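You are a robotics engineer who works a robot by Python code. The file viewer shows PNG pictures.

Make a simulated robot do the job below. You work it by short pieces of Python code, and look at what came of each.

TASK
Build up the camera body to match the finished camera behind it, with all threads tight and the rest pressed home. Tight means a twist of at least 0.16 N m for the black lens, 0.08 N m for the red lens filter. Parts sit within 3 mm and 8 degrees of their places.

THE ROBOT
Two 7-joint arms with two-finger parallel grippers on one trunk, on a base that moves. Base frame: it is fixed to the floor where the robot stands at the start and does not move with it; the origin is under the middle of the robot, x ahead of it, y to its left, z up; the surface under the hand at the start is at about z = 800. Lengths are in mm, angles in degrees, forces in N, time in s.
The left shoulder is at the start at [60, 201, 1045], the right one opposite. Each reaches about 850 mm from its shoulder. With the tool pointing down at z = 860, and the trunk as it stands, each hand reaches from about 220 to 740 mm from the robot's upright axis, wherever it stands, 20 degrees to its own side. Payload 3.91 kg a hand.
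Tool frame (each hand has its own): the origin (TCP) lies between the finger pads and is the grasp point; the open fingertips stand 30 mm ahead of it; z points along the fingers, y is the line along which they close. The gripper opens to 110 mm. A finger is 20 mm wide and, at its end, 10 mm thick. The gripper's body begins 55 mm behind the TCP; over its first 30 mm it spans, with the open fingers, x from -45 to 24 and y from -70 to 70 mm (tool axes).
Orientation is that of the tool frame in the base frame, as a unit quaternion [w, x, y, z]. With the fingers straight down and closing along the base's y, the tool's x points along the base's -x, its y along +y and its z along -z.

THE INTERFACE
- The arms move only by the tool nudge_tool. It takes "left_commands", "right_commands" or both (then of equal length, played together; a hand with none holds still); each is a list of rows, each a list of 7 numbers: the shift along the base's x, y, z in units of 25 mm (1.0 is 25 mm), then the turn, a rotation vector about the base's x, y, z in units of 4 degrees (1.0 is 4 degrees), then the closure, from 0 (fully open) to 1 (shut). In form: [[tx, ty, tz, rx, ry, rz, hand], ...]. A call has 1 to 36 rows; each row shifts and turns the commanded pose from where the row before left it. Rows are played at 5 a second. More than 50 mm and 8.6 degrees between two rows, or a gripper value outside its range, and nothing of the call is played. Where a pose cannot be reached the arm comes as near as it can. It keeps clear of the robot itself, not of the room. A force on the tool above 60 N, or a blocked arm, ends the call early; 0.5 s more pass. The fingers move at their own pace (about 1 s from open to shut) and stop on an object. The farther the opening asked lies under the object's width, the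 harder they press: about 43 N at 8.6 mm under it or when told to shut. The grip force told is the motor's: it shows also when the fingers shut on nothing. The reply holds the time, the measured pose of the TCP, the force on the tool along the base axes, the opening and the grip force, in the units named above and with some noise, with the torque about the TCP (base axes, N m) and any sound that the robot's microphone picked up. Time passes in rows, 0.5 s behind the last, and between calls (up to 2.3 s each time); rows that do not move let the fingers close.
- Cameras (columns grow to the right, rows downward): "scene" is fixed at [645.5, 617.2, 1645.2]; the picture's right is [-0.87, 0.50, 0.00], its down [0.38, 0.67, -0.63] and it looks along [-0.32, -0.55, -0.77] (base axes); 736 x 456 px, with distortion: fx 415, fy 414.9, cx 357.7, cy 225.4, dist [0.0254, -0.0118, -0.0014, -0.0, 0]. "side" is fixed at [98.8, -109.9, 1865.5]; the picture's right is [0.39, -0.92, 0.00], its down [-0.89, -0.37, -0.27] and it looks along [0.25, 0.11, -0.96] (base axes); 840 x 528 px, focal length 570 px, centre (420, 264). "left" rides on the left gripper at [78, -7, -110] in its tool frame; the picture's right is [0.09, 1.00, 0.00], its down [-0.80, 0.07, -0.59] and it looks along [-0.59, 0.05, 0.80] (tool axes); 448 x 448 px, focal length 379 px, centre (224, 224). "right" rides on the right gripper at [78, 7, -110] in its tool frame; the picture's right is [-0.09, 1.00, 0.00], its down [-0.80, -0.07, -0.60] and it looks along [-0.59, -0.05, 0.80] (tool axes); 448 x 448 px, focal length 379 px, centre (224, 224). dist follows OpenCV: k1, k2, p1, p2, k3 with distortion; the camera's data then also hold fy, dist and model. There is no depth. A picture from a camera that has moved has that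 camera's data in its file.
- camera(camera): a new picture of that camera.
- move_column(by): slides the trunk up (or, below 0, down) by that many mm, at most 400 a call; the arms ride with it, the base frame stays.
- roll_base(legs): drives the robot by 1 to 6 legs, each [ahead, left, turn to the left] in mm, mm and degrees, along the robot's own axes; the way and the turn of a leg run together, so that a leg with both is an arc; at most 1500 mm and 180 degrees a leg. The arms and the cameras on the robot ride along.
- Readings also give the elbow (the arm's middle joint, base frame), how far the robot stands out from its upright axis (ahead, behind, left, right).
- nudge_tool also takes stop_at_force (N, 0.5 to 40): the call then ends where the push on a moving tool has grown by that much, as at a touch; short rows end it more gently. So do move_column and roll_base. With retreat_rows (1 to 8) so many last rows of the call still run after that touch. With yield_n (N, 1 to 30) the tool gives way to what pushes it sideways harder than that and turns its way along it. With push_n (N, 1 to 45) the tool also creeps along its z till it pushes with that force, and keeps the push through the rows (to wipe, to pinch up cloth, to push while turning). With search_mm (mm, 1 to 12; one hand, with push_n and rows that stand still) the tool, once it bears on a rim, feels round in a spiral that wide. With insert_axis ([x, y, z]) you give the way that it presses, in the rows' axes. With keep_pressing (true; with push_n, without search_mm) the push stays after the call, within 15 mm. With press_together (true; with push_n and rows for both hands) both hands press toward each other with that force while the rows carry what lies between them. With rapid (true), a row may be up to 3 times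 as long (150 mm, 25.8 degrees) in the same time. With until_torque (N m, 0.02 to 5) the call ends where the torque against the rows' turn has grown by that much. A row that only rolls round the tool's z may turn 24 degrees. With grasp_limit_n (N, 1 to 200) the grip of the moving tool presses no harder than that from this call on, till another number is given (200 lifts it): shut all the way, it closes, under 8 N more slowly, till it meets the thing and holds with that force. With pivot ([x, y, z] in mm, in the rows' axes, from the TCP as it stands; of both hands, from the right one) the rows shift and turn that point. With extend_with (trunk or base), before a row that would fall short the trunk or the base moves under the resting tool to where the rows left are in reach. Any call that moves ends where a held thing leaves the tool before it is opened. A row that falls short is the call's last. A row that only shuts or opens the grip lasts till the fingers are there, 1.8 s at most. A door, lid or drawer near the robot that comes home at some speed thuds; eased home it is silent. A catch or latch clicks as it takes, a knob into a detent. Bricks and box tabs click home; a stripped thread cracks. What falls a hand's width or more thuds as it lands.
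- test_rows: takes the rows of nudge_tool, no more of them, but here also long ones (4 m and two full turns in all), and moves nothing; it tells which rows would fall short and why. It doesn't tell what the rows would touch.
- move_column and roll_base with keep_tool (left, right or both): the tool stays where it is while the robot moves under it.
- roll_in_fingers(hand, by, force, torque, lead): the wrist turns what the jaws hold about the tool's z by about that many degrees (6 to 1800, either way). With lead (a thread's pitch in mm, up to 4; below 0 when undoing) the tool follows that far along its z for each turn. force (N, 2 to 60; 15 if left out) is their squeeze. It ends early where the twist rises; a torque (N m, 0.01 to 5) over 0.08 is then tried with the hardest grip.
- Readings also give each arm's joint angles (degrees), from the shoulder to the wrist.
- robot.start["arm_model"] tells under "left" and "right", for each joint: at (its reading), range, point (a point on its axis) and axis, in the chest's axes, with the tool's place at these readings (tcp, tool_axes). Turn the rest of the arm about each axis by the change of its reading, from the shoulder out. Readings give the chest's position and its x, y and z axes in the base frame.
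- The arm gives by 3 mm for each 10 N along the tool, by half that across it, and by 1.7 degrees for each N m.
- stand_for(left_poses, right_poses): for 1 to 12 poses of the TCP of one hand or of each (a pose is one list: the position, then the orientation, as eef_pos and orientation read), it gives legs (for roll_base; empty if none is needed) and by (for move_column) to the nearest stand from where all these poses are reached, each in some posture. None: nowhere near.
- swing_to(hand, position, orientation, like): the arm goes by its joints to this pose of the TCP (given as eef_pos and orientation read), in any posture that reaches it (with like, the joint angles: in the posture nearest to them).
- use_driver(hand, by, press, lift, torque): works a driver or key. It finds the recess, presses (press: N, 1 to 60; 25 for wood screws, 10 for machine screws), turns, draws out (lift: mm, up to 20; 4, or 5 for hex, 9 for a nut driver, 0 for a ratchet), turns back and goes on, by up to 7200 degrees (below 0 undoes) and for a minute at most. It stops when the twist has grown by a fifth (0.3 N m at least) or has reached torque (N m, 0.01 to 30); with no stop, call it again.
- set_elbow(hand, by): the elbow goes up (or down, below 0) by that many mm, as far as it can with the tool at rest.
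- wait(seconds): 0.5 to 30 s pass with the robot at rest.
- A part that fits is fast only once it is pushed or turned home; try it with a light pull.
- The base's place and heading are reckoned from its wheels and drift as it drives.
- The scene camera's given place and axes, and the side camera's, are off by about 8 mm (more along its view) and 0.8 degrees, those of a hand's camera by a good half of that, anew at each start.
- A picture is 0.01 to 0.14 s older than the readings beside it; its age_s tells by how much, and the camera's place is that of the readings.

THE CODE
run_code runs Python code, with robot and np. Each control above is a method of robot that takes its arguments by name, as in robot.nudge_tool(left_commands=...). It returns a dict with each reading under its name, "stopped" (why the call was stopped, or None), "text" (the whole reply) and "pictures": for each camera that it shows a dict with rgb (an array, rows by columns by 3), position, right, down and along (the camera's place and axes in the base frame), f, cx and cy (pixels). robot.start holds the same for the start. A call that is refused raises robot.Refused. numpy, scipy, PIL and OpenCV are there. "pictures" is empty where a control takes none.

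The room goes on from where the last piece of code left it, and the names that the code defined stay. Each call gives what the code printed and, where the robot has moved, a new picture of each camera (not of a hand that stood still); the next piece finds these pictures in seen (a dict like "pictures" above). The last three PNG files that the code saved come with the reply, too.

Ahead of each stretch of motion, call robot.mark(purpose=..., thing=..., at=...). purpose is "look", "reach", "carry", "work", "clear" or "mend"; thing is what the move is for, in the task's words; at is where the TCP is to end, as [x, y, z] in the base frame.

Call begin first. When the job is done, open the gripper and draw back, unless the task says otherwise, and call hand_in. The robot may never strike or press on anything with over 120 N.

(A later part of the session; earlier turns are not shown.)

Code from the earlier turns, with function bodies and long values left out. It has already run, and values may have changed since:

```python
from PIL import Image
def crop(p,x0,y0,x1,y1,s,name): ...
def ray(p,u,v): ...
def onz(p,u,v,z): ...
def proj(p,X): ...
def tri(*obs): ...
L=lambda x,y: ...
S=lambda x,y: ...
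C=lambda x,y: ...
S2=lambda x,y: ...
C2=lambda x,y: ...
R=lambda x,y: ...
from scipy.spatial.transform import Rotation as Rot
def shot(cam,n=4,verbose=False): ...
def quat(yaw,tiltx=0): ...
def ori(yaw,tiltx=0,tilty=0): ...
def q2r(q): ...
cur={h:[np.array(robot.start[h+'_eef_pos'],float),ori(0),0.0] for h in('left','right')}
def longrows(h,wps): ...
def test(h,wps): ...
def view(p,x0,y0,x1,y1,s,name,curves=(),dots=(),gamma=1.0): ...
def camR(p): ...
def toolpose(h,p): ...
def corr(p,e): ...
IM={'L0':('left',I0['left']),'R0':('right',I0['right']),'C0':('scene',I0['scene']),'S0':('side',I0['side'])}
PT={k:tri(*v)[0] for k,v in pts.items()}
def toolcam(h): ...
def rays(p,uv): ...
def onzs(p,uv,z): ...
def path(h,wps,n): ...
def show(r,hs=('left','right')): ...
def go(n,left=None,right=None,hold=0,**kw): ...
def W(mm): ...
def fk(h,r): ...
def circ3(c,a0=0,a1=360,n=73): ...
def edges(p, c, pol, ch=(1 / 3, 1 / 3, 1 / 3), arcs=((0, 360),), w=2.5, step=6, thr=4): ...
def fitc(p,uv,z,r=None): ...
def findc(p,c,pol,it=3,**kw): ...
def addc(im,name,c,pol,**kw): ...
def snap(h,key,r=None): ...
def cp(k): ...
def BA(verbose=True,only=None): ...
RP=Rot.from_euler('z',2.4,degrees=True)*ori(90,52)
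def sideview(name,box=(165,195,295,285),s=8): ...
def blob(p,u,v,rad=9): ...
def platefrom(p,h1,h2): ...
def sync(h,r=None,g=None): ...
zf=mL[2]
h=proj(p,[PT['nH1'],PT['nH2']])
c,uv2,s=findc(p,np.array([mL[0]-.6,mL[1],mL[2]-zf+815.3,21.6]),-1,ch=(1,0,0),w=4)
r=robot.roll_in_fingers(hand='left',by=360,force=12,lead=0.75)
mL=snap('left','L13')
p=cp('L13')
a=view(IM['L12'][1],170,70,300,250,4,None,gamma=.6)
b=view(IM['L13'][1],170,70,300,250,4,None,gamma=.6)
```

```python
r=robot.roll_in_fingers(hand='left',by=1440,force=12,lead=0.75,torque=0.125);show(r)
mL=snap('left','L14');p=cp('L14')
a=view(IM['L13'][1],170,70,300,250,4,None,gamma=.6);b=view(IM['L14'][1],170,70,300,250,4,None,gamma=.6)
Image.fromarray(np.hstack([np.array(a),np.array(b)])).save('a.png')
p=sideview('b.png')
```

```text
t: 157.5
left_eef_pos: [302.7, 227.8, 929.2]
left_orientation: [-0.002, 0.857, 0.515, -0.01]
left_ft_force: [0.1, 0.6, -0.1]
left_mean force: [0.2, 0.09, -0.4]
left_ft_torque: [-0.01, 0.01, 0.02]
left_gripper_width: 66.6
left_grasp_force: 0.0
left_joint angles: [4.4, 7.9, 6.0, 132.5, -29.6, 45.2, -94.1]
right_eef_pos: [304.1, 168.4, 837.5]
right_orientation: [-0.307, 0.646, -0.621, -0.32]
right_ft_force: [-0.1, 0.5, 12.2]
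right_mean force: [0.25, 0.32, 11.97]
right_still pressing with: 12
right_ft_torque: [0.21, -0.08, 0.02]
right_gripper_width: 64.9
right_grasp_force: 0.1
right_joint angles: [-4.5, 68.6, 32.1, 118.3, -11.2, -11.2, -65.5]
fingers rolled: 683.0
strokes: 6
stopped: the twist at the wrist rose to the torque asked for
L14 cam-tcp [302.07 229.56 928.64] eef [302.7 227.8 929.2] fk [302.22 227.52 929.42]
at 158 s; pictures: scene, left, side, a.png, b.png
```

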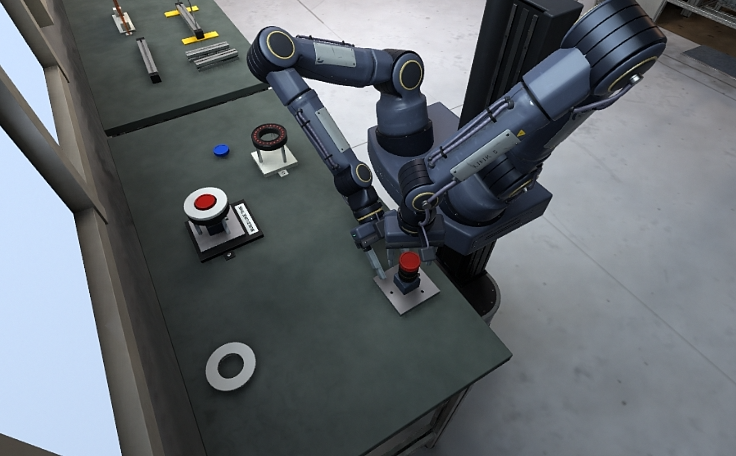

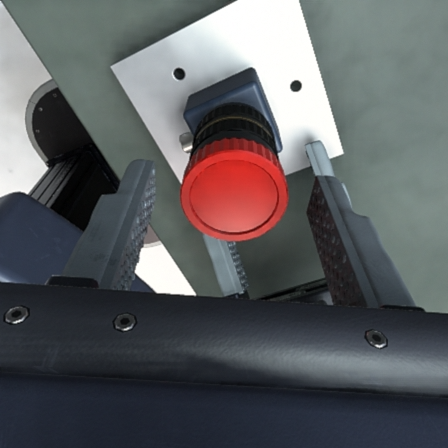

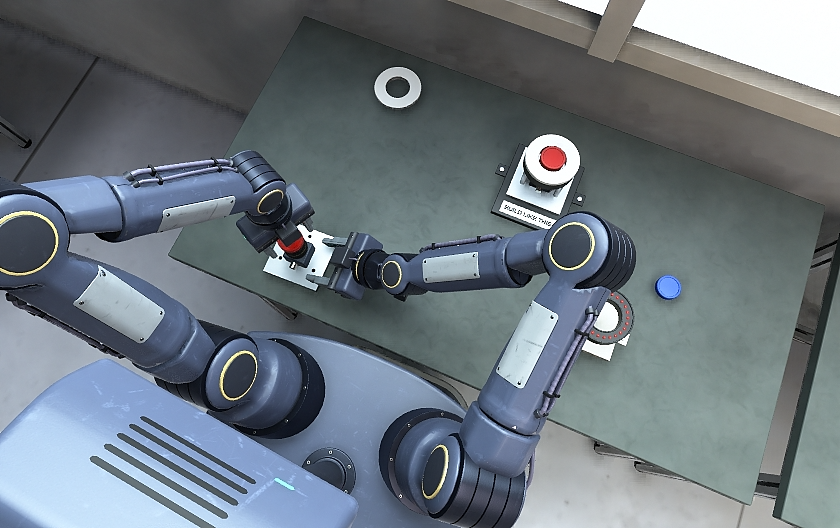

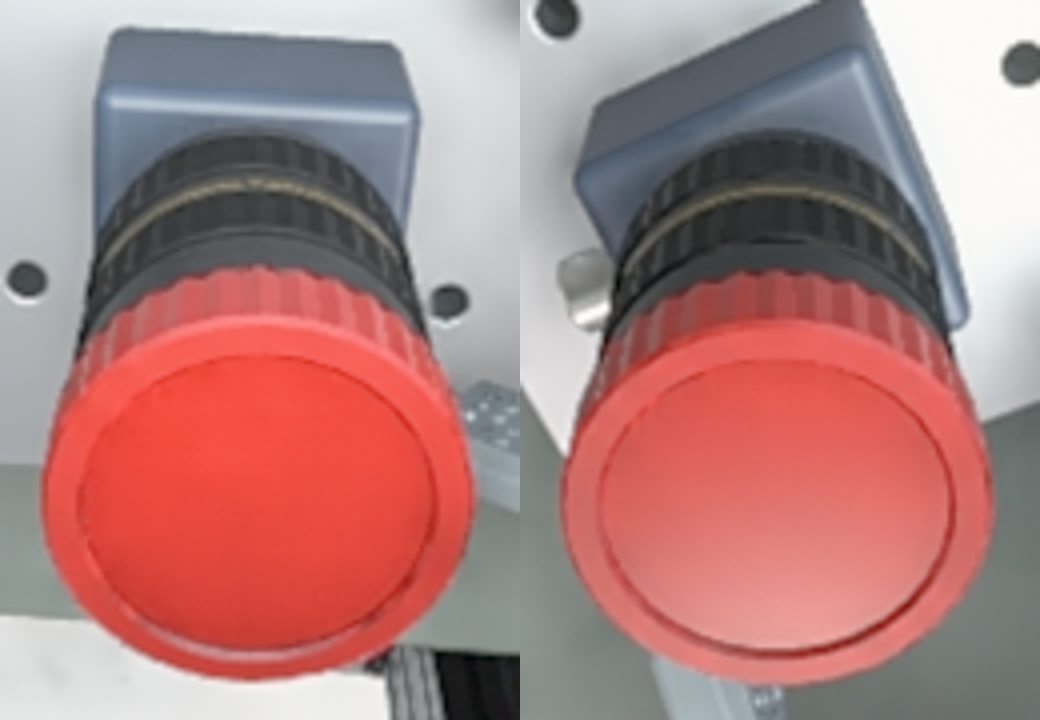

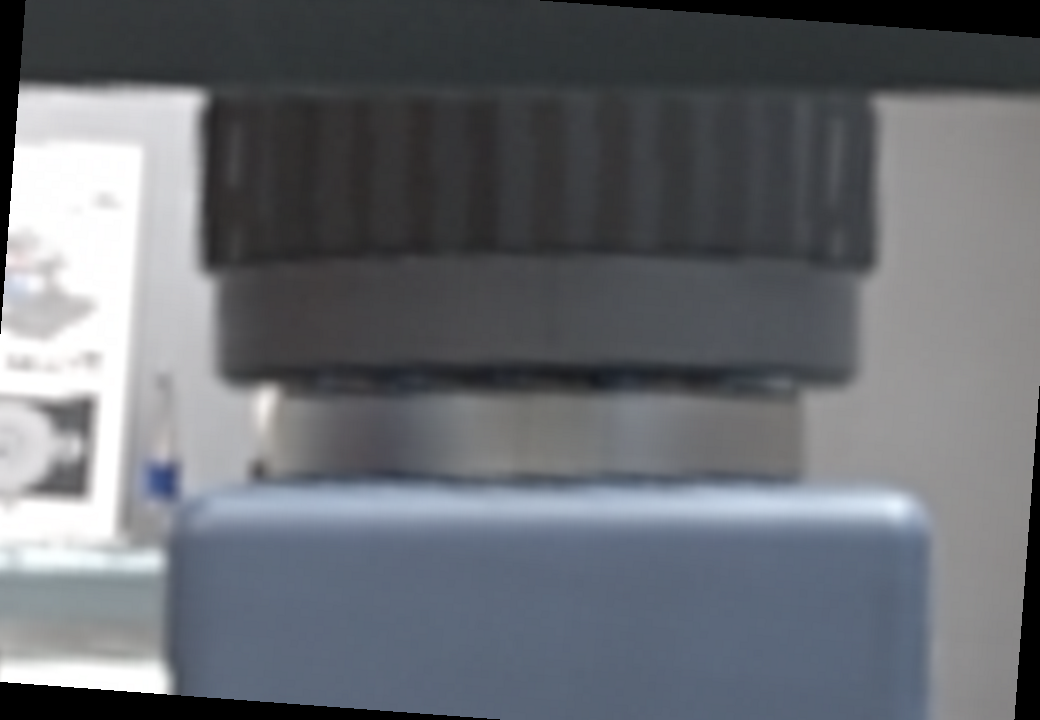

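```python
sync('left',g=W(66));sync('right',g=W(64))
for z in(880,860,833):
    test('left',[([303,228,970],ori(-115)),([500,215,960],ori(-60)),([680,206,900],ori(0)),([706.3,205,z],ori(0))])
wl=[([303,228,970],ori(-115)),([500,215,960],ori(-60))]+[([670,206,900],ori(0))]*6
wr=[([305,130,880],RP),([350,-100,1000],ori(75,25)),([389,-320,990],ori(60)),([389,-320,908],ori(60)),([389,-320,1040],ori(60)),([345,0,1045],ori(60)),([302,228.6,1040],ori(62)),([302,228.6,908],ori(62))]
print(robot.test_rows(left_commands=longrows('left',wl),right_commands=longrows('right',wr))['text'])
for nm_,(x,y) in {'leg0':(275,650),'leg120':(585,648),'c1':(140,540),'c2':(315,812),'c3':(752,643)}.items(): print(nm_,onz(cp('C3'),240+x/13,112+y/13,813))
for nm_,(x,y) in {'leg0':(400,262),'c2':(127,75),'c4':(703,728)}.items(): print(nm_,onz(cp('S0'),562+x/11,280+y/11,813))
view(IM['S3'][1],365,55,435,120,14,'a.png',gamma=.5)
view(IM['R0'][1],335,215,415,275,12,'b.png',gamma=1)
```

```text
left every row is in reach 

left every row is in reach 

left every row is in reach 

right hand would fall short: row 7, 8 (row 7: the arm would meet the other arm; short by 110.0 mm and 1.0 degrees; no clear posture reaches the last pose from here; it does with the base 71.0 mm ahead and 71.0 to the left; with extend_with the robot looks for a place from which the rows are in reach)
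leg0 [ 430.51 -319.53  813.  ]
leg120 [ 371.22 -284.92  813.  ]
c1 [ 442.87 -369.32  813.  ]
c2 [ 442.57 -267.01  813.  ]
c3 [ 338.73 -267.41  813.  ]
leg0 [ 430.36 -319.51  813.  ]
c2 [ 443.2  -266.94  813.  ]
c4 [ 375.17 -389.65  813.  ]
at 158 s; pictures: scene, side, a.png, b.png
```

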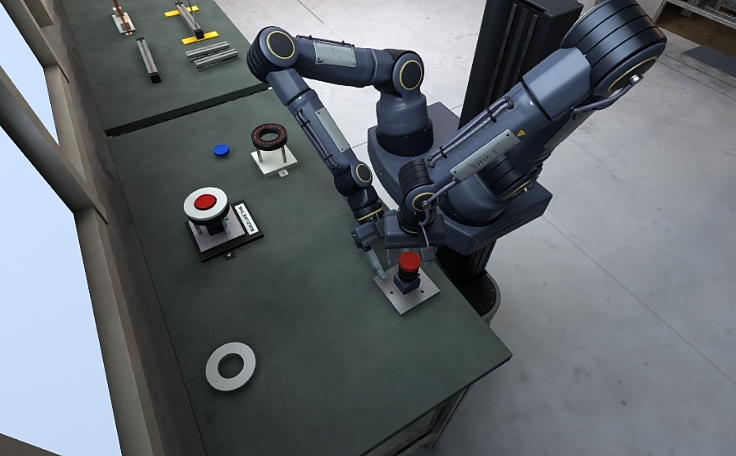

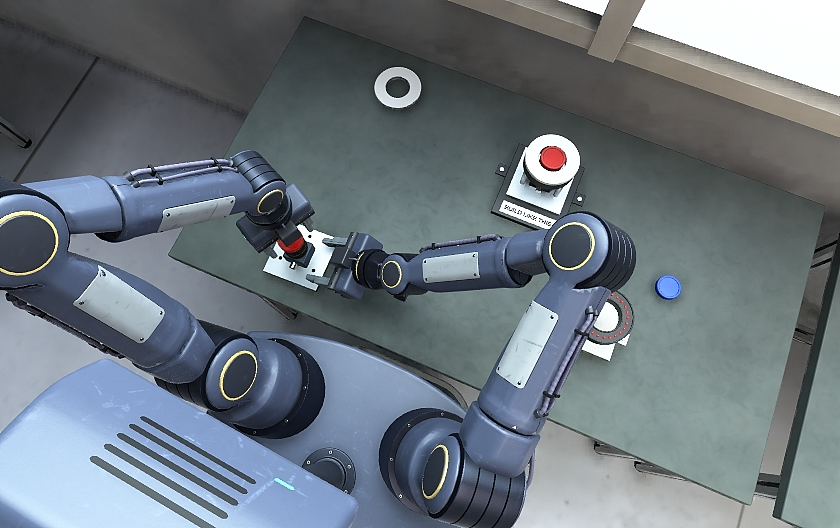

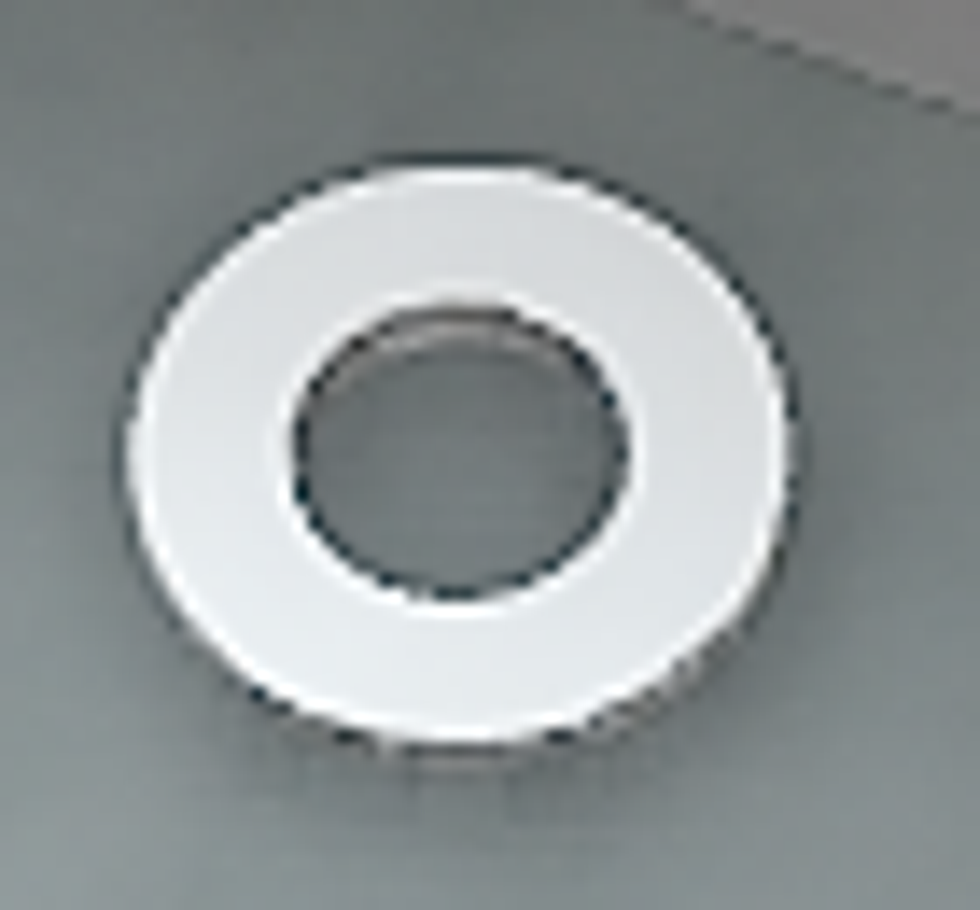

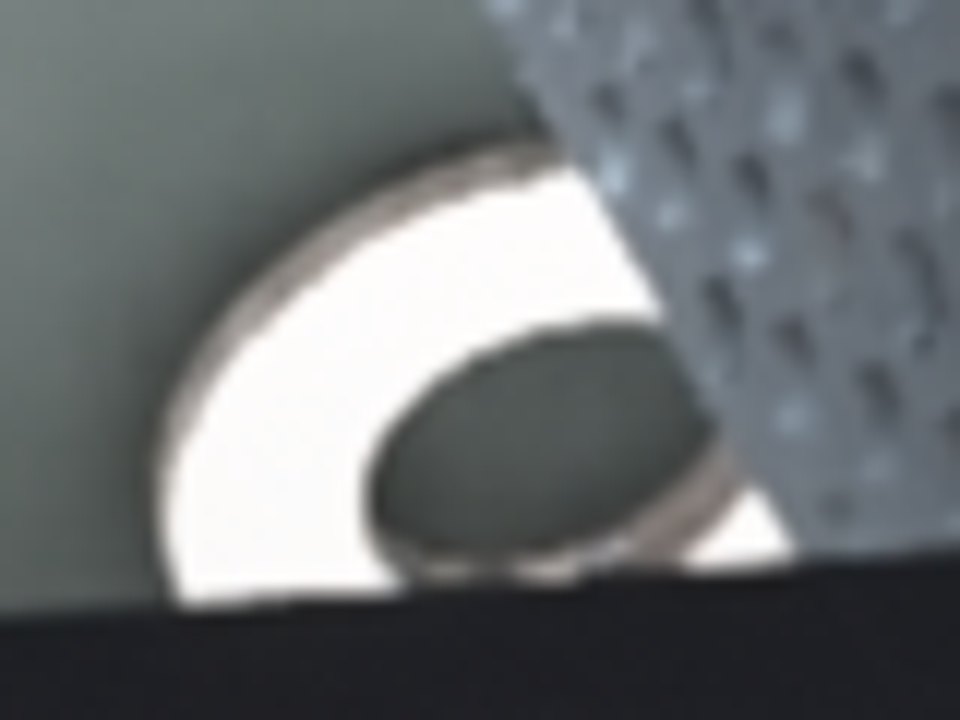

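```python
LP=Rot.from_euler('z',2,degrees=True)*ori(-90,-52)
PL=np.array([300.8,271.5,811.2])-LP.apply([10,0,30]);print(PL)
for nm_,wl in (('park',[([303,228,970],ori(-115)),([400,400,990],ori(-80))]+[([450,470,990],ori(-60))]*6),
           ('hold',[([303,228,970],ori(-115)),([302,330,930],ori(-100,-30))]+[(PL,LP)]*6)):
  for yw in(60,-60,180):
    wr=[([305,130,880],RP),([350,-100,1000],ori((90+yw)/2,25)),([389,-320,990],ori(yw)),([389,-320,908],ori(yw)),([389,-320,1040],ori(yw)),([345,0,1045],ori(yw)),([302,228.6,1040],ori(yw+2)),([302,228.6,908],ori(yw+2))]
    print(nm_,yw,robot.test_rows(left_commands=longrows('left',wl),right_commands=longrows('right',wr))['text'])
```

```text
[300.19 288.97 837.55]
park 60 every row is in reach
park -60 every row is in reach
park 180 every row is in reach
hold 60 every row is in reach
hold -60 every row is in reach
hold 180 every row is in reach
at 158 s; pictures: scene, side
```

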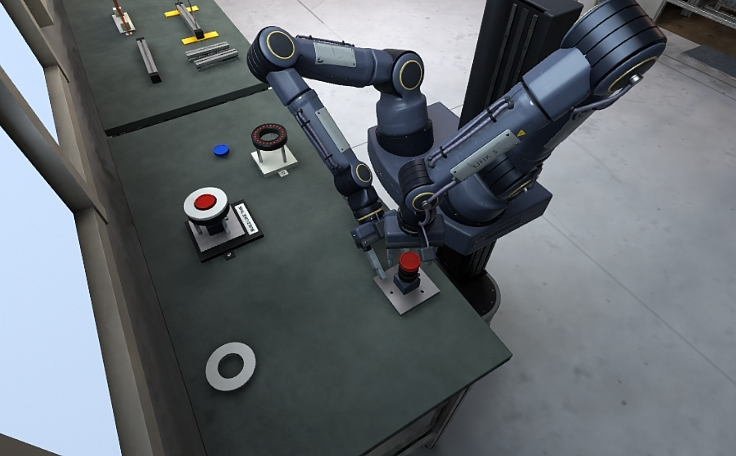

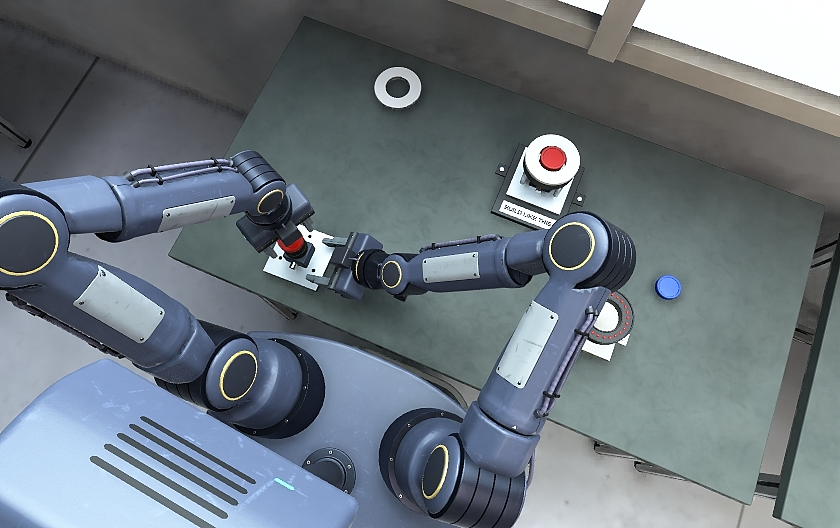

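```python
robot.mark(purpose='reach',thing='ring light',at=[390,-319.5,908])
cur['right'][0]=cur['right'][0]+[0,0,-1.5]
r=go(22,left=[([302.5,229,962],ori(-116),W(70)),([302,320,945],ori(-100,-28),W(74)),(PL+[0,22,45],LP,W(74)),(PL+[0,0,6],LP,W(74))],
 right=[([305,135,880],RP,W(70)),([350,-100,1000],ori(75,25),0),([388,-300,1000],ori(60),0),([390,-319.5,955],ori(60),0)])
mR=snap('right','R3');mL=snap('left','L15')
p=cp('R3')
legs=[[390+39.7*np.cos(a),-319.5+39.7*np.sin(a),813] for a in np.radians([0,120,240])]
view(IM['R3'][1],80,0,380,300,3.5,'a.png',[proj(p,circ3([390,-319.5,895.2,rr])) for rr in(28,49)],[proj(p,legs)],gamma=.7)
view(IM['L15'][1],40,70,440,320,2.6,'b.png',[proj(cp('L15'),[PT['n'+k] for k in 'ABCDA'])],gamma=.7)
```

```text
t: 162.4
left_eef_pos: [298.9, 287.7, 844.2]
left_orientation: [0.314, 0.624, 0.647, -0.304]
left_ft_force: [-0.3, -0.9, 0.4]
left_ft_torque: [0.04, 0.01, 0.01]
left_gripper_width: 72.7
left_grasp_force: 0.2
left_joint angles: [40.3, 33.6, -9.5, 115.5, 31.1, 59.9, -160.3]
right_eef_pos: [390.2, -321.6, 952.5]
right_orientation: [-0.005, -0.501, 0.865, -0.002]
right_ft_force: [0.8, -0.7, 0.5]
right_ft_torque: [0.0, -0.02, 0.0]
right_gripper_width: 109.3
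right_grasp_force: 0.2
right_joint angles: [26.9, 14.8, 16.9, 111.0, -30.3, 55.1, -53.1]
left joints allow a turn about the tool's z of: [100.0, -360.0]
right joints allow a turn about the tool's z of: [310.0, -150.0]
R3 cam-tcp [ 390.86 -321.09  952.69] eef [ 390.2 -321.6  952.5] fk [ 389.65 -322.14  952.15]
L15 cam-tcp [299.61 289.07 843.11] eef [298.9 287.7 844.2] fk [298.6  288.08 843.34]
at 162 s; pictures: scene, right, left, side, a.png, b.png
```

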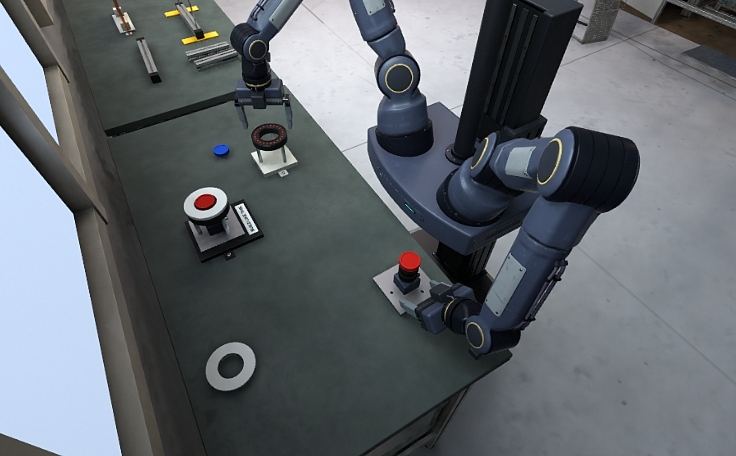

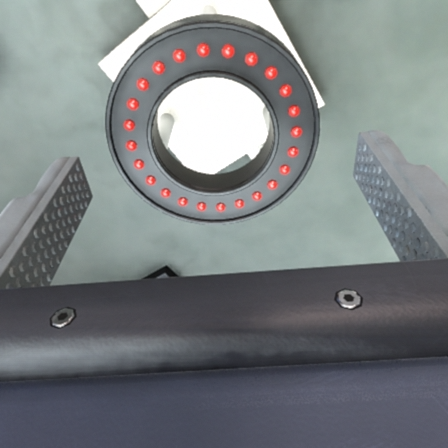

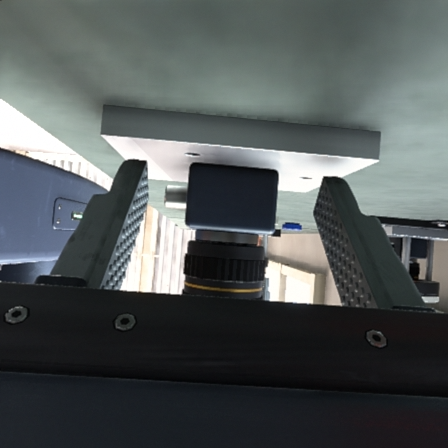

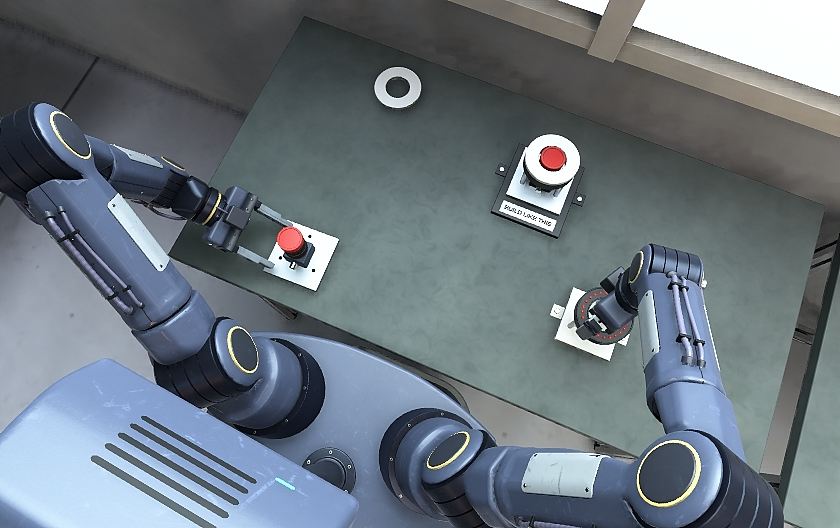

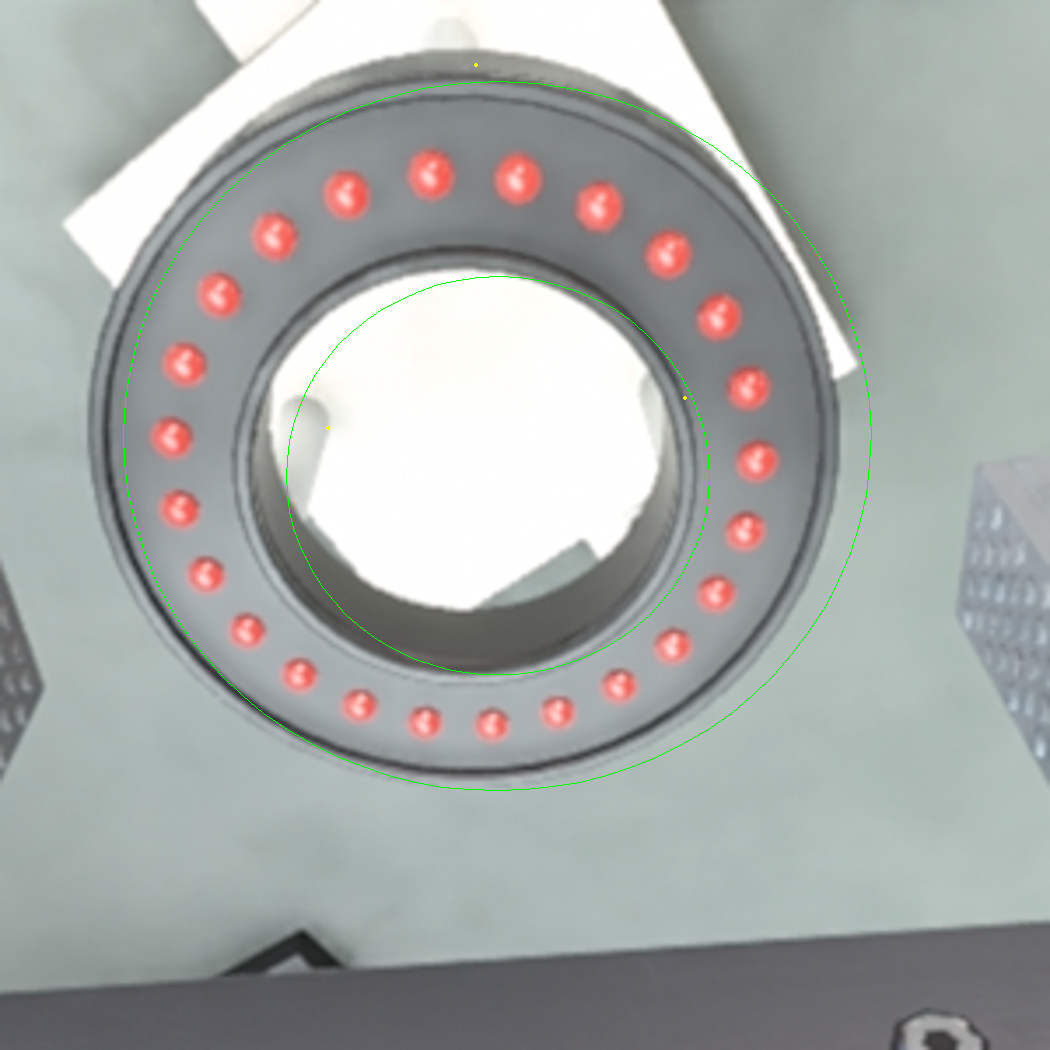

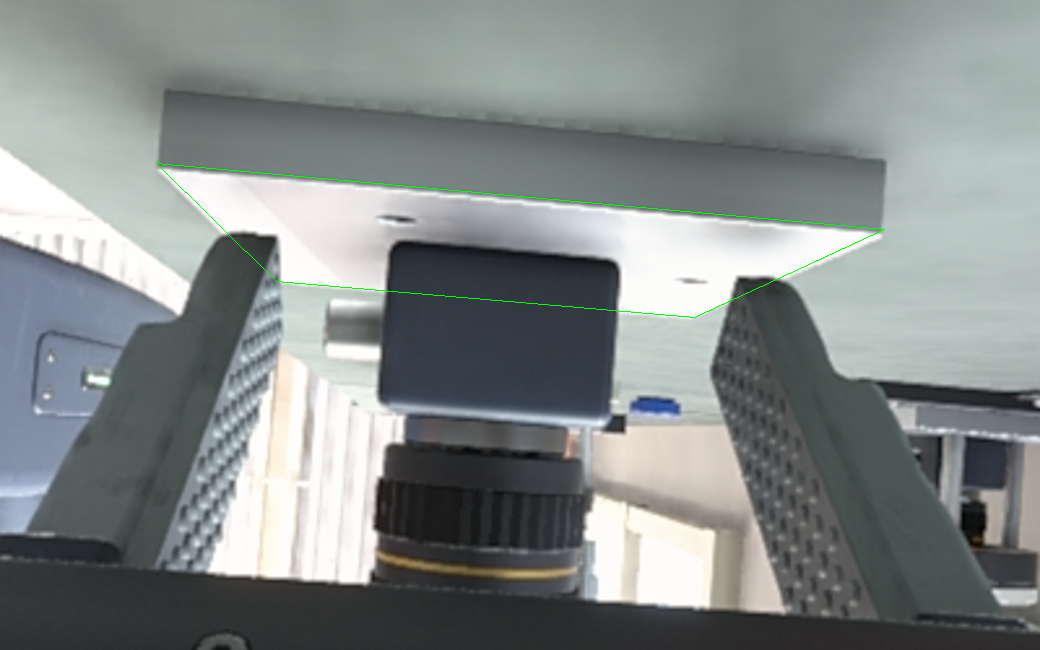

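```python
from scipy import ndimage as ndi
def leds(p,minA=15,maxA=500):
    a=np.asarray(p['rgb'],float);red=a[...,0]-(a[...,1]+a[...,2])/2
    m=ndi.binary_fill_holes(red>45);l,n=ndi.label(m);out=[]
    for i in range(1,n+1):
        yy,xx=np.nonzero(l==i)
        if minA<len(xx)<maxA: out.append((xx.mean()+.5,yy.mean()+.5,len(xx)))
    return np.array(out)
def ledfit(p,z):
    d=leds(p);c,res=fitc(p,d[:,:2],z);k=abs(res)<.5;c,res=fitc(p,d[k,:2],z);X=onzs(p,d[k,:2],z)
    a=np.arctan2(X[:,1]-c[1],X[:,0]-c[0]);ph=np.degrees(np.angle(np.exp(24j*a).mean()))/24
    return c,round(ph,2),int(k.sum()),round(float(res.std()),2)
p=cp('R3')
for z in(893,895,897): print(ledfit(p,z),findc(p,np.array([393,-322,z,49.]),+1,arcs=((-20,140),),w=3)[0])
for nm_,(x,y) in {'c1':(63,224),'c3':(860,365),'leg0':(304,418),'leg240':(451,42),'leg120':(662,393)}.items(): print(nm_,onz(p,80+x/3.5,y/3.5,813))
s0=np.array([(423,143),(488,145),(551,160),(610,192),(658,237),(698,293),(721,356),(723,417),(714,479),(686,534),(642,579),(589,613),(525,633),(461,631),(396,612),(337,578),(289,533),(248,477),(228,412),(225,348),(236,291),(267,232),(311,189),(363,158)])/11+[562,280]
print(fitc(cp('S0'),s0,895)[0])
view(IM['L15'][1],370,200,448,320,8,None,gamma=.6).rotate(180).save('a.png')
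```

```text
(array([ 393.41, -322.22,  893.  ,   38.86]), np.float64(0.18), 24, 0.06) [ 393.28 -322.27  893.     48.36]
(array([ 392.87, -322.9 ,  895.  ,   38.39]), np.float64(0.18), 24, 0.06) [ 391.75 -323.63  895.     48.77]
(array([ 392.33, -323.59,  897.  ,   37.93]), np.float64(0.18), 24, 0.06) [ 391.15 -324.92  897.     48.67]
c1 [ 444.3  -375.13  813.  ]
c3 [ 339.98 -271.89  813.  ]
leg0 [ 432.19 -323.73  813.  ]
leg240 [ 371.61 -358.89  813.  ]
leg120 [ 373.27 -288.58  813.  ]
[ 390.6  -318.97  895.     38.26]
at 162 s; pictures: a.png
```

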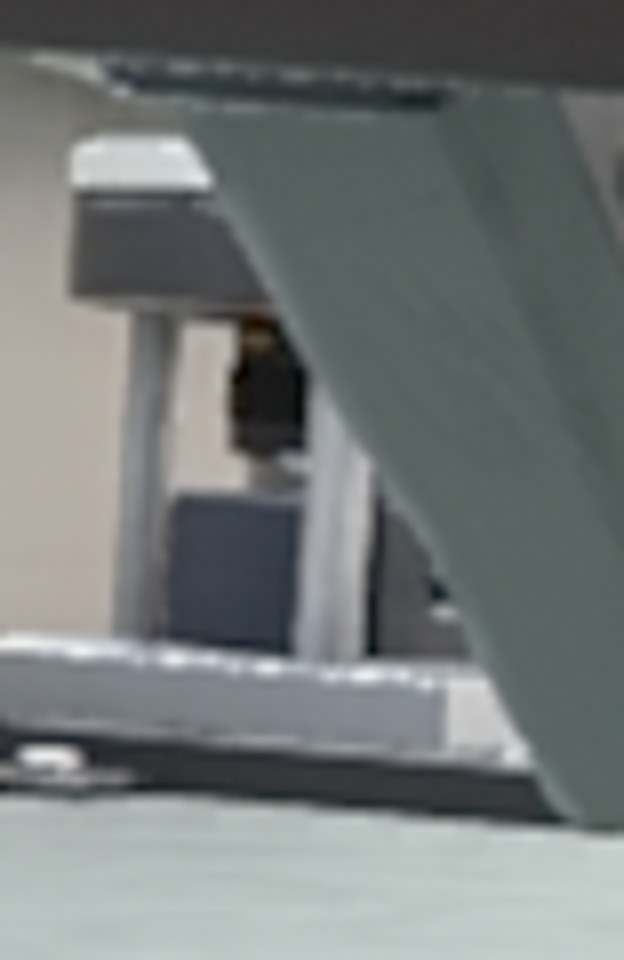

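```python
sync('right',g=0);cur['right'][0]=mR.copy()
robot.mark(purpose='work',thing='camera body (hold its plate down)',at=[float(x) for x in PL])
r=robot.nudge_tool(left_commands=[[0,0,-3/25,0,0,0,W(74)]]+[[0,0,0,0,0,0,W(74)]]*5,push_n=12,insert_axis=[0,0,-1],keep_pressing=True);show(r,['left'])
print(r['right_mean force'],r['right_ft_torque'])
robot.mark(purpose='reach',thing='ring light',at=[392.6,-323.3,905])
r=go(6,right=[([392.6,-323.3,932],ori(60),0),([392.6,-323.3,905],ori(60),0)])
mR=snap('right','R4');p=cp('R4')
for z in(894,896,898): print(ledfit(p,z),ledfit(cp('R3'),z))
print(mR)
```

```text
t: 163.8
left_eef_pos: [299.1, 287.2, 837.9]
left_orientation: [0.317, 0.624, 0.646, -0.306]
left_ft_force: [-0.6, 1.1, 11.6]
left_mean force: [-0.06, 0.23, 11.28]
left_still pressing with: 12
left_ft_torque: [-0.21, -0.04, 0.0]
left_gripper_width: 72.7
left_grasp_force: 0.1
left_joint angles: [40.9, 34.9, -9.1, 115.0, 31.4, 59.8, -161.1]
left joints allow a turn about the tool's z of: [100.0, -360.0]
[-0.24, -0.03, -0.27] [-0.01, -0.02, 0.02]
t: 165.5
right_eef_pos: [392.7, -322.7, 905.2]
right_orientation: [-0.001, -0.497, 0.868, 0.001]
right_ft_force: [0.7, -0.2, -0.3]
right_ft_torque: [0.01, -0.02, 0.0]
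right_gripper_width: 109.3
right_grasp_force: 0.0
right_joint angles: [27.3, 20.6, 14.4, 113.0, -34.3, 47.4, -50.0]
right joints allow a turn about the tool's z of: [310.0, -140.0]
R4 cam-tcp [ 393.6  -322.28  906.78] eef [ 392.7 -322.7  905.2] fk [ 391.65 -323.37  905.37]
(array([ 393.95, -321.92,  894.  ,   38.74]), np.float64(0.16), 24, 0.06) (array([ 393.14, -322.56,  894.  ,   38.63]), np.float64(0.18), 24, 0.06)
(array([ 393.22, -322.93,  896.  ,   38.09]), np.float64(0.16), 24, 0.06) (array([ 392.6 , -323.25,  896.  ,   38.16]), np.float64(0.18), 24, 0.06)
(array([ 392.49, -323.93,  898.  ,   37.44]), np.float64(0.16), 24, 0.06) (array([ 392.07, -323.94,  898.  ,   37.7 ]), np.float64(0.18), 24, 0.06)
[ 393.15 -322.49  905.99]
at 165 s; pictures: scene, right, left, side
```

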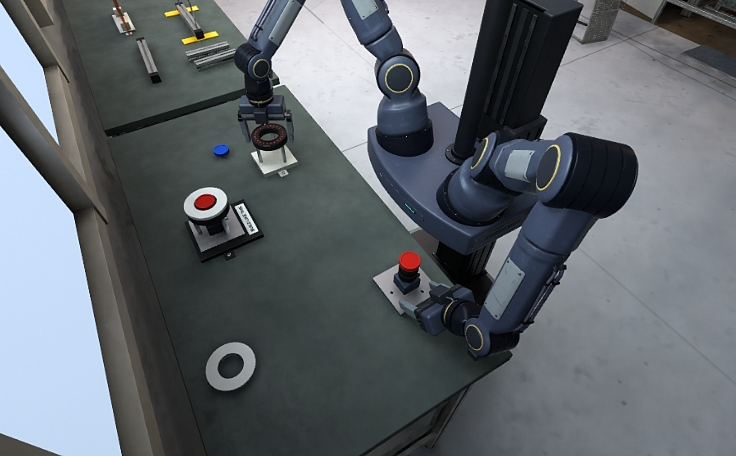

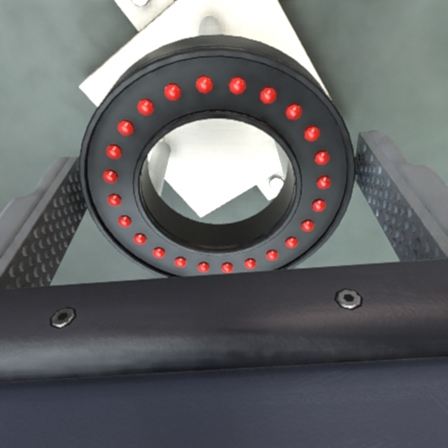

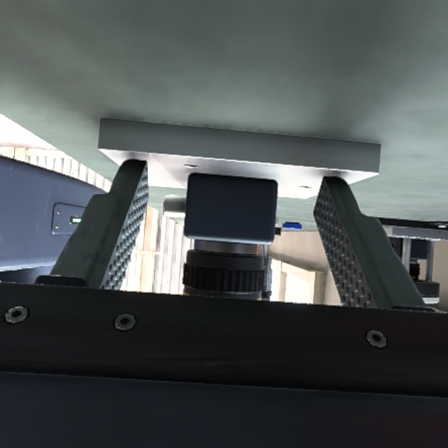

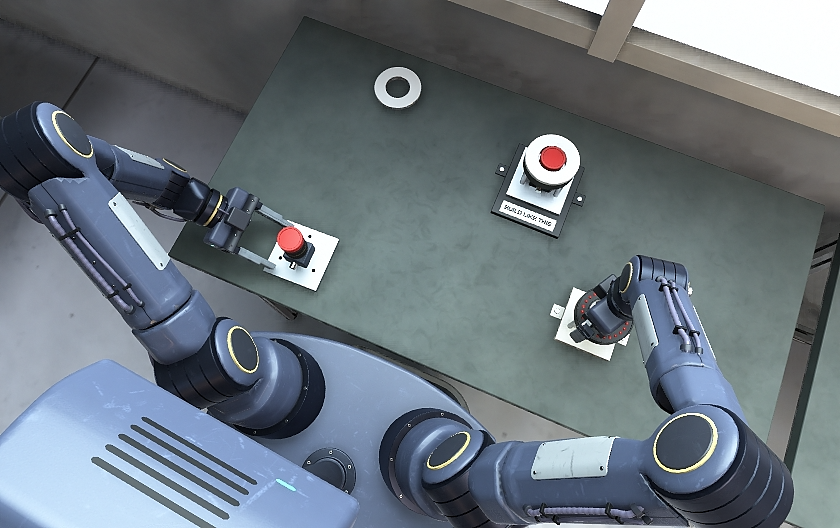

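```python
r=robot.nudge_tool(right_commands=[[0,-.3/25,0,0,0,0,W(104)],[0,0,0,0,0,0,1]]);show(r,['right'])
mR=snap('right','R5');zr=mR[2];print(ledfit(cp('R5'),895.8),mR)
if 94<r['right_gripper_width']<101:
    robot.mark(purpose='carry',thing='ring light',at=[302.3,228.4,905])
    r=robot.nudge_tool(right_commands=[[0,0,d/25,0,0,0,1] for d in(3,4,5,5,5)],stop_at_force=20);show(r,['right'])
    mR=snap('right','R6');print(ledfit(cp('R6'),895.8+mR[2]-zr),mR)
    view(IM['R6'][1],120,0,320,240,4.4,'a.png',gamma=1.5)
    view(shot('scene',3),240,105,310,186,12,'b.png',gamma=.7)
```

```text
t: 166.7
right_eef_pos: [393.0, -323.7, 904.5]
right_orientation: [-0.002, -0.497, 0.868, 0.002]
right_ft_force: [0.0, -1.2, 2.8]
right_ft_torque: [-0.06, -0.15, 0.02]
right_gripper_width: 96.4
right_grasp_force: 43.1
right_joint angles: [27.3, 20.7, 14.3, 113.0, -34.3, 47.3, -50.0]
right joints allow a turn about the tool's z of: [310.0, -140.0]
R5 cam-tcp [ 393.58 -322.48  906.23] eef [ 393.  -323.7  904.5] fk [ 391.48 -323.58  904.58]
(array([ 393.35, -323.24,  895.8 ,   38.14]), np.float64(0.16), 24, 0.05) [ 393.29 -323.09  905.37]
t: 168.2
right_eef_pos: [391.6, -322.5, 927.0]
right_orientation: [-0.002, -0.497, 0.868, 0.002]
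right_ft_force: [-0.6, 0.1, -1.2]
right_ft_torque: [-0.03, 0.01, 0.01]
right_gripper_width: 96.4
right_grasp_force: 43.5
right_joint angles: [27.2, 17.8, 15.4, 112.2, -32.0, 50.8, -51.7]
right joints allow a turn about the tool's z of: [310.0, -130.0]
R6 cam-tcp [ 393.   -322.61  927.88] eef [ 391.6 -322.5  927. ] fk [ 390.39 -323.51  926.59]
(array([ 392.35, -322.67,  917.87,   38.15]), np.float64(0.07), 24, 0.05) [ 392.3  -322.55  927.44]
at 168 s; pictures: scene, right, side, a.png, b.png
```

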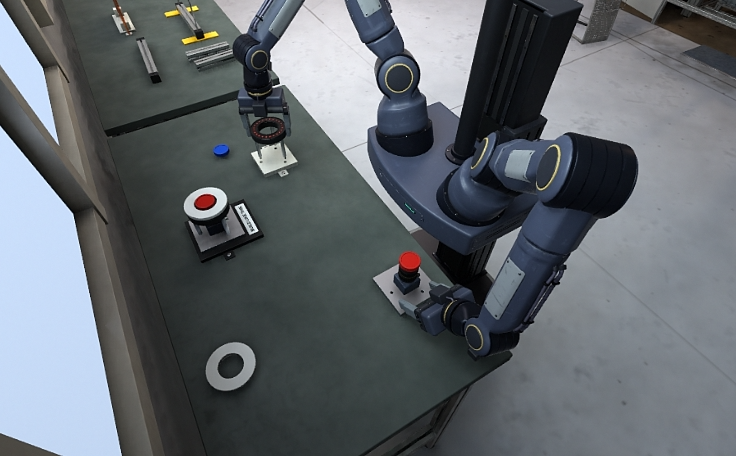

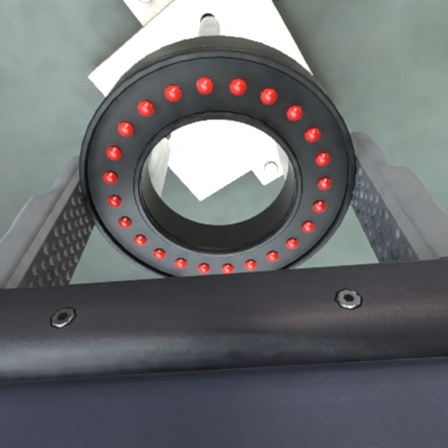

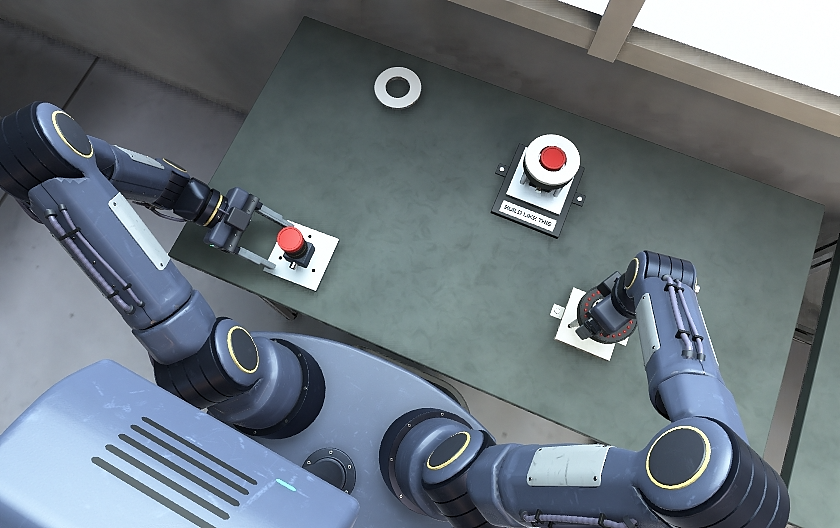

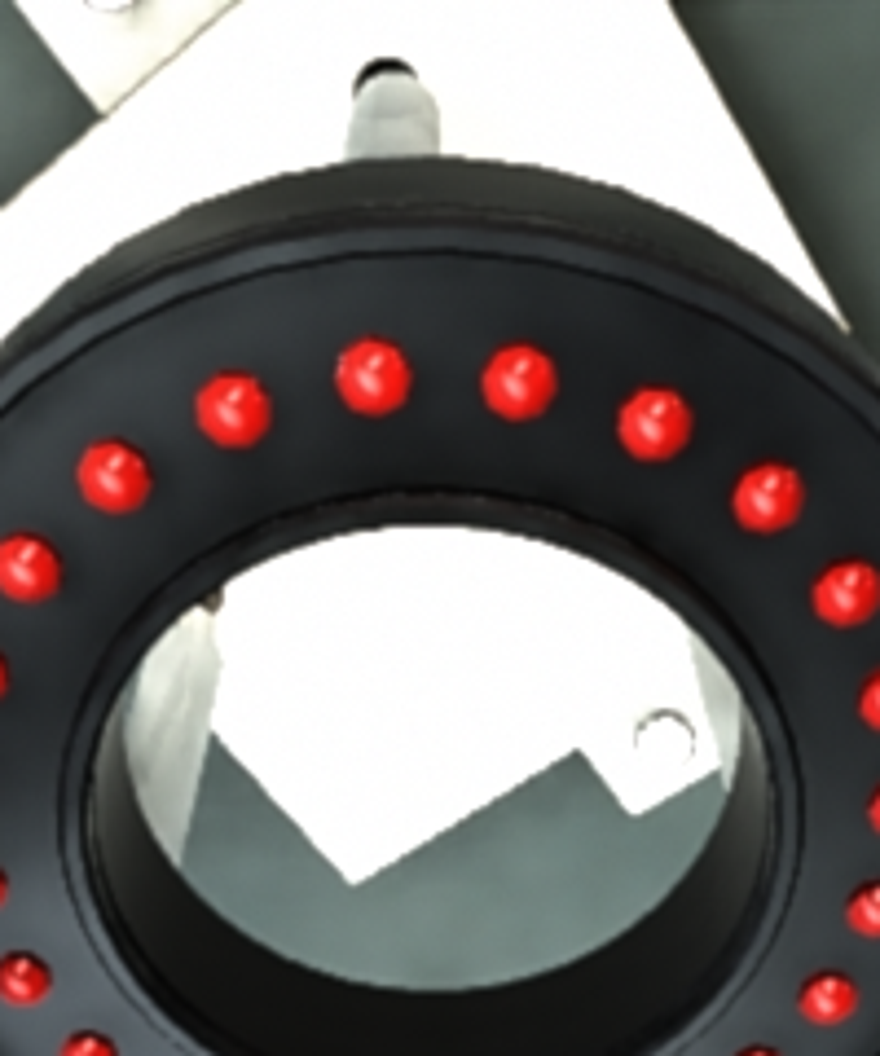

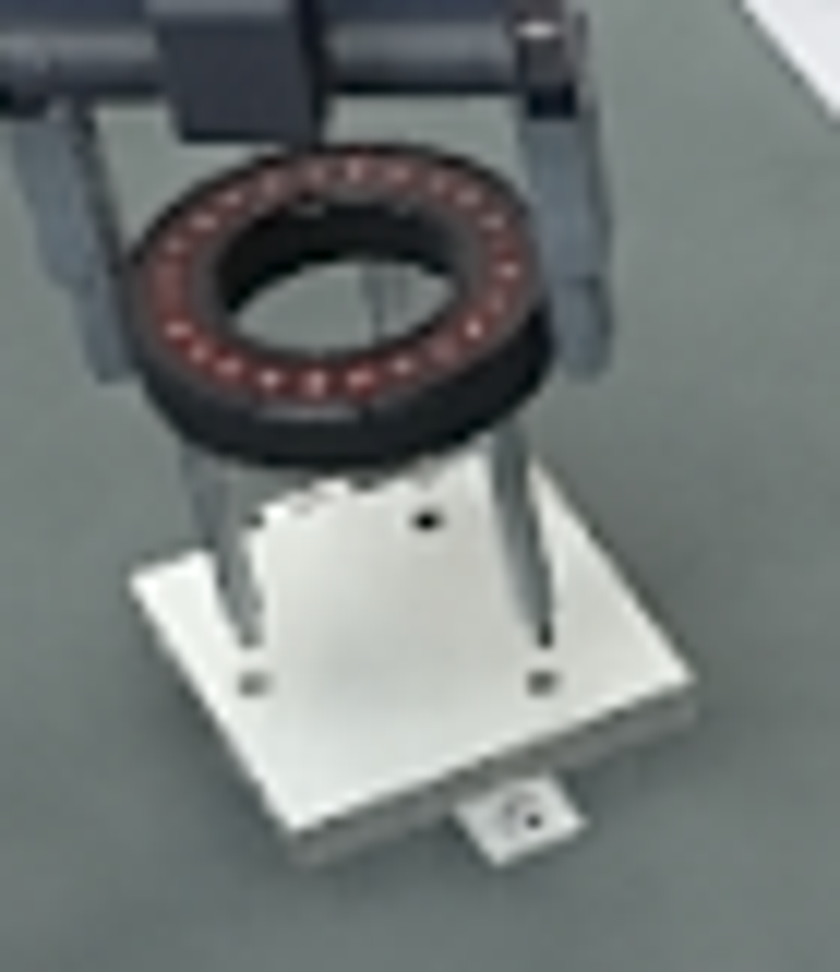

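```python
IM['S4']=('side',shot('side',3));p=cp('S4')
hh=[onz(p,*blob(p,*proj(p,PT['nH%d'%i])[0],rad=3.2),811.2) for i in(1,3)];print(hh)
p=cp('S2');print([onz(p,*blob(p,*proj(p,PT['nH%d'%i])[0],rad=3.2),811.2) for i in(1,3)])
sync('right',g=1.0);cur['right'][0]=np.array([391.6,-322.9,927.2])
r=go(30,right=[([385,-290,985],ori(60),1),([345,0,1035],ori(60.5),1),([305,215,1035],ori(61.3),1),([302.3,228.4,1018],ori(61.3),1),([302.3,228.4,942],ori(61.3),1)],hold=2)
mR=snap('right','R7');p=cp('R7');print(ledfit(p,895.8+mR[2]-zr),mR)
view(IM['R7'][1],100,0,340,260,4,'a.png',[proj(p,[PT['n'+k] for k in 'ABCDA']),proj(p,circ3([302.3,228.4,908.5,21.7]))],[proj(p,[PT['nH%d'%k] for k in(1,2,3)])])
IM['L16']=('left',shot('left',3));view(IM['L16'][1],130,140,340,300,5,None,gamma=.8).rotate(180+5.4,Image.BICUBIC).save('b.png')
```

```text
[array([283.37, 194.02, 811.2 ]), array([341.47, 230.13, 811.2 ])]
[array([283.65, 193.42, 811.2 ]), array([341.63, 230.04, 811.2 ])]
t: 174.7
right_eef_pos: [303.2, 230.6, 941.9]
right_orientation: [0.002, -0.512, 0.859, -0.004]
right_ft_force: [0.5, 0.8, -1.5]
right_mean force: [-0.05, 0.11, -1.93]
right_ft_torque: [-0.01, 0.03, 0.0]
right_gripper_width: 96.4
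right_grasp_force: 42.2
right_joint angles: [-44.3, 62.2, 28.7, 78.7, -37.8, 68.0, 23.5]
right joints allow a turn about the tool's z of: [200.0, -210.0]
R7 cam-tcp [302.81 229.15 941.3 ] eef [303.2 230.6 941.9] fk [301.92 229.3  942.61]
(array([303.44, 229.65, 932.04,  38.18]), np.float64(2.22), 24, 0.09) [303.01 229.87 941.6 ]
at 175 s; pictures: scene, right, side, a.png, b.png
```

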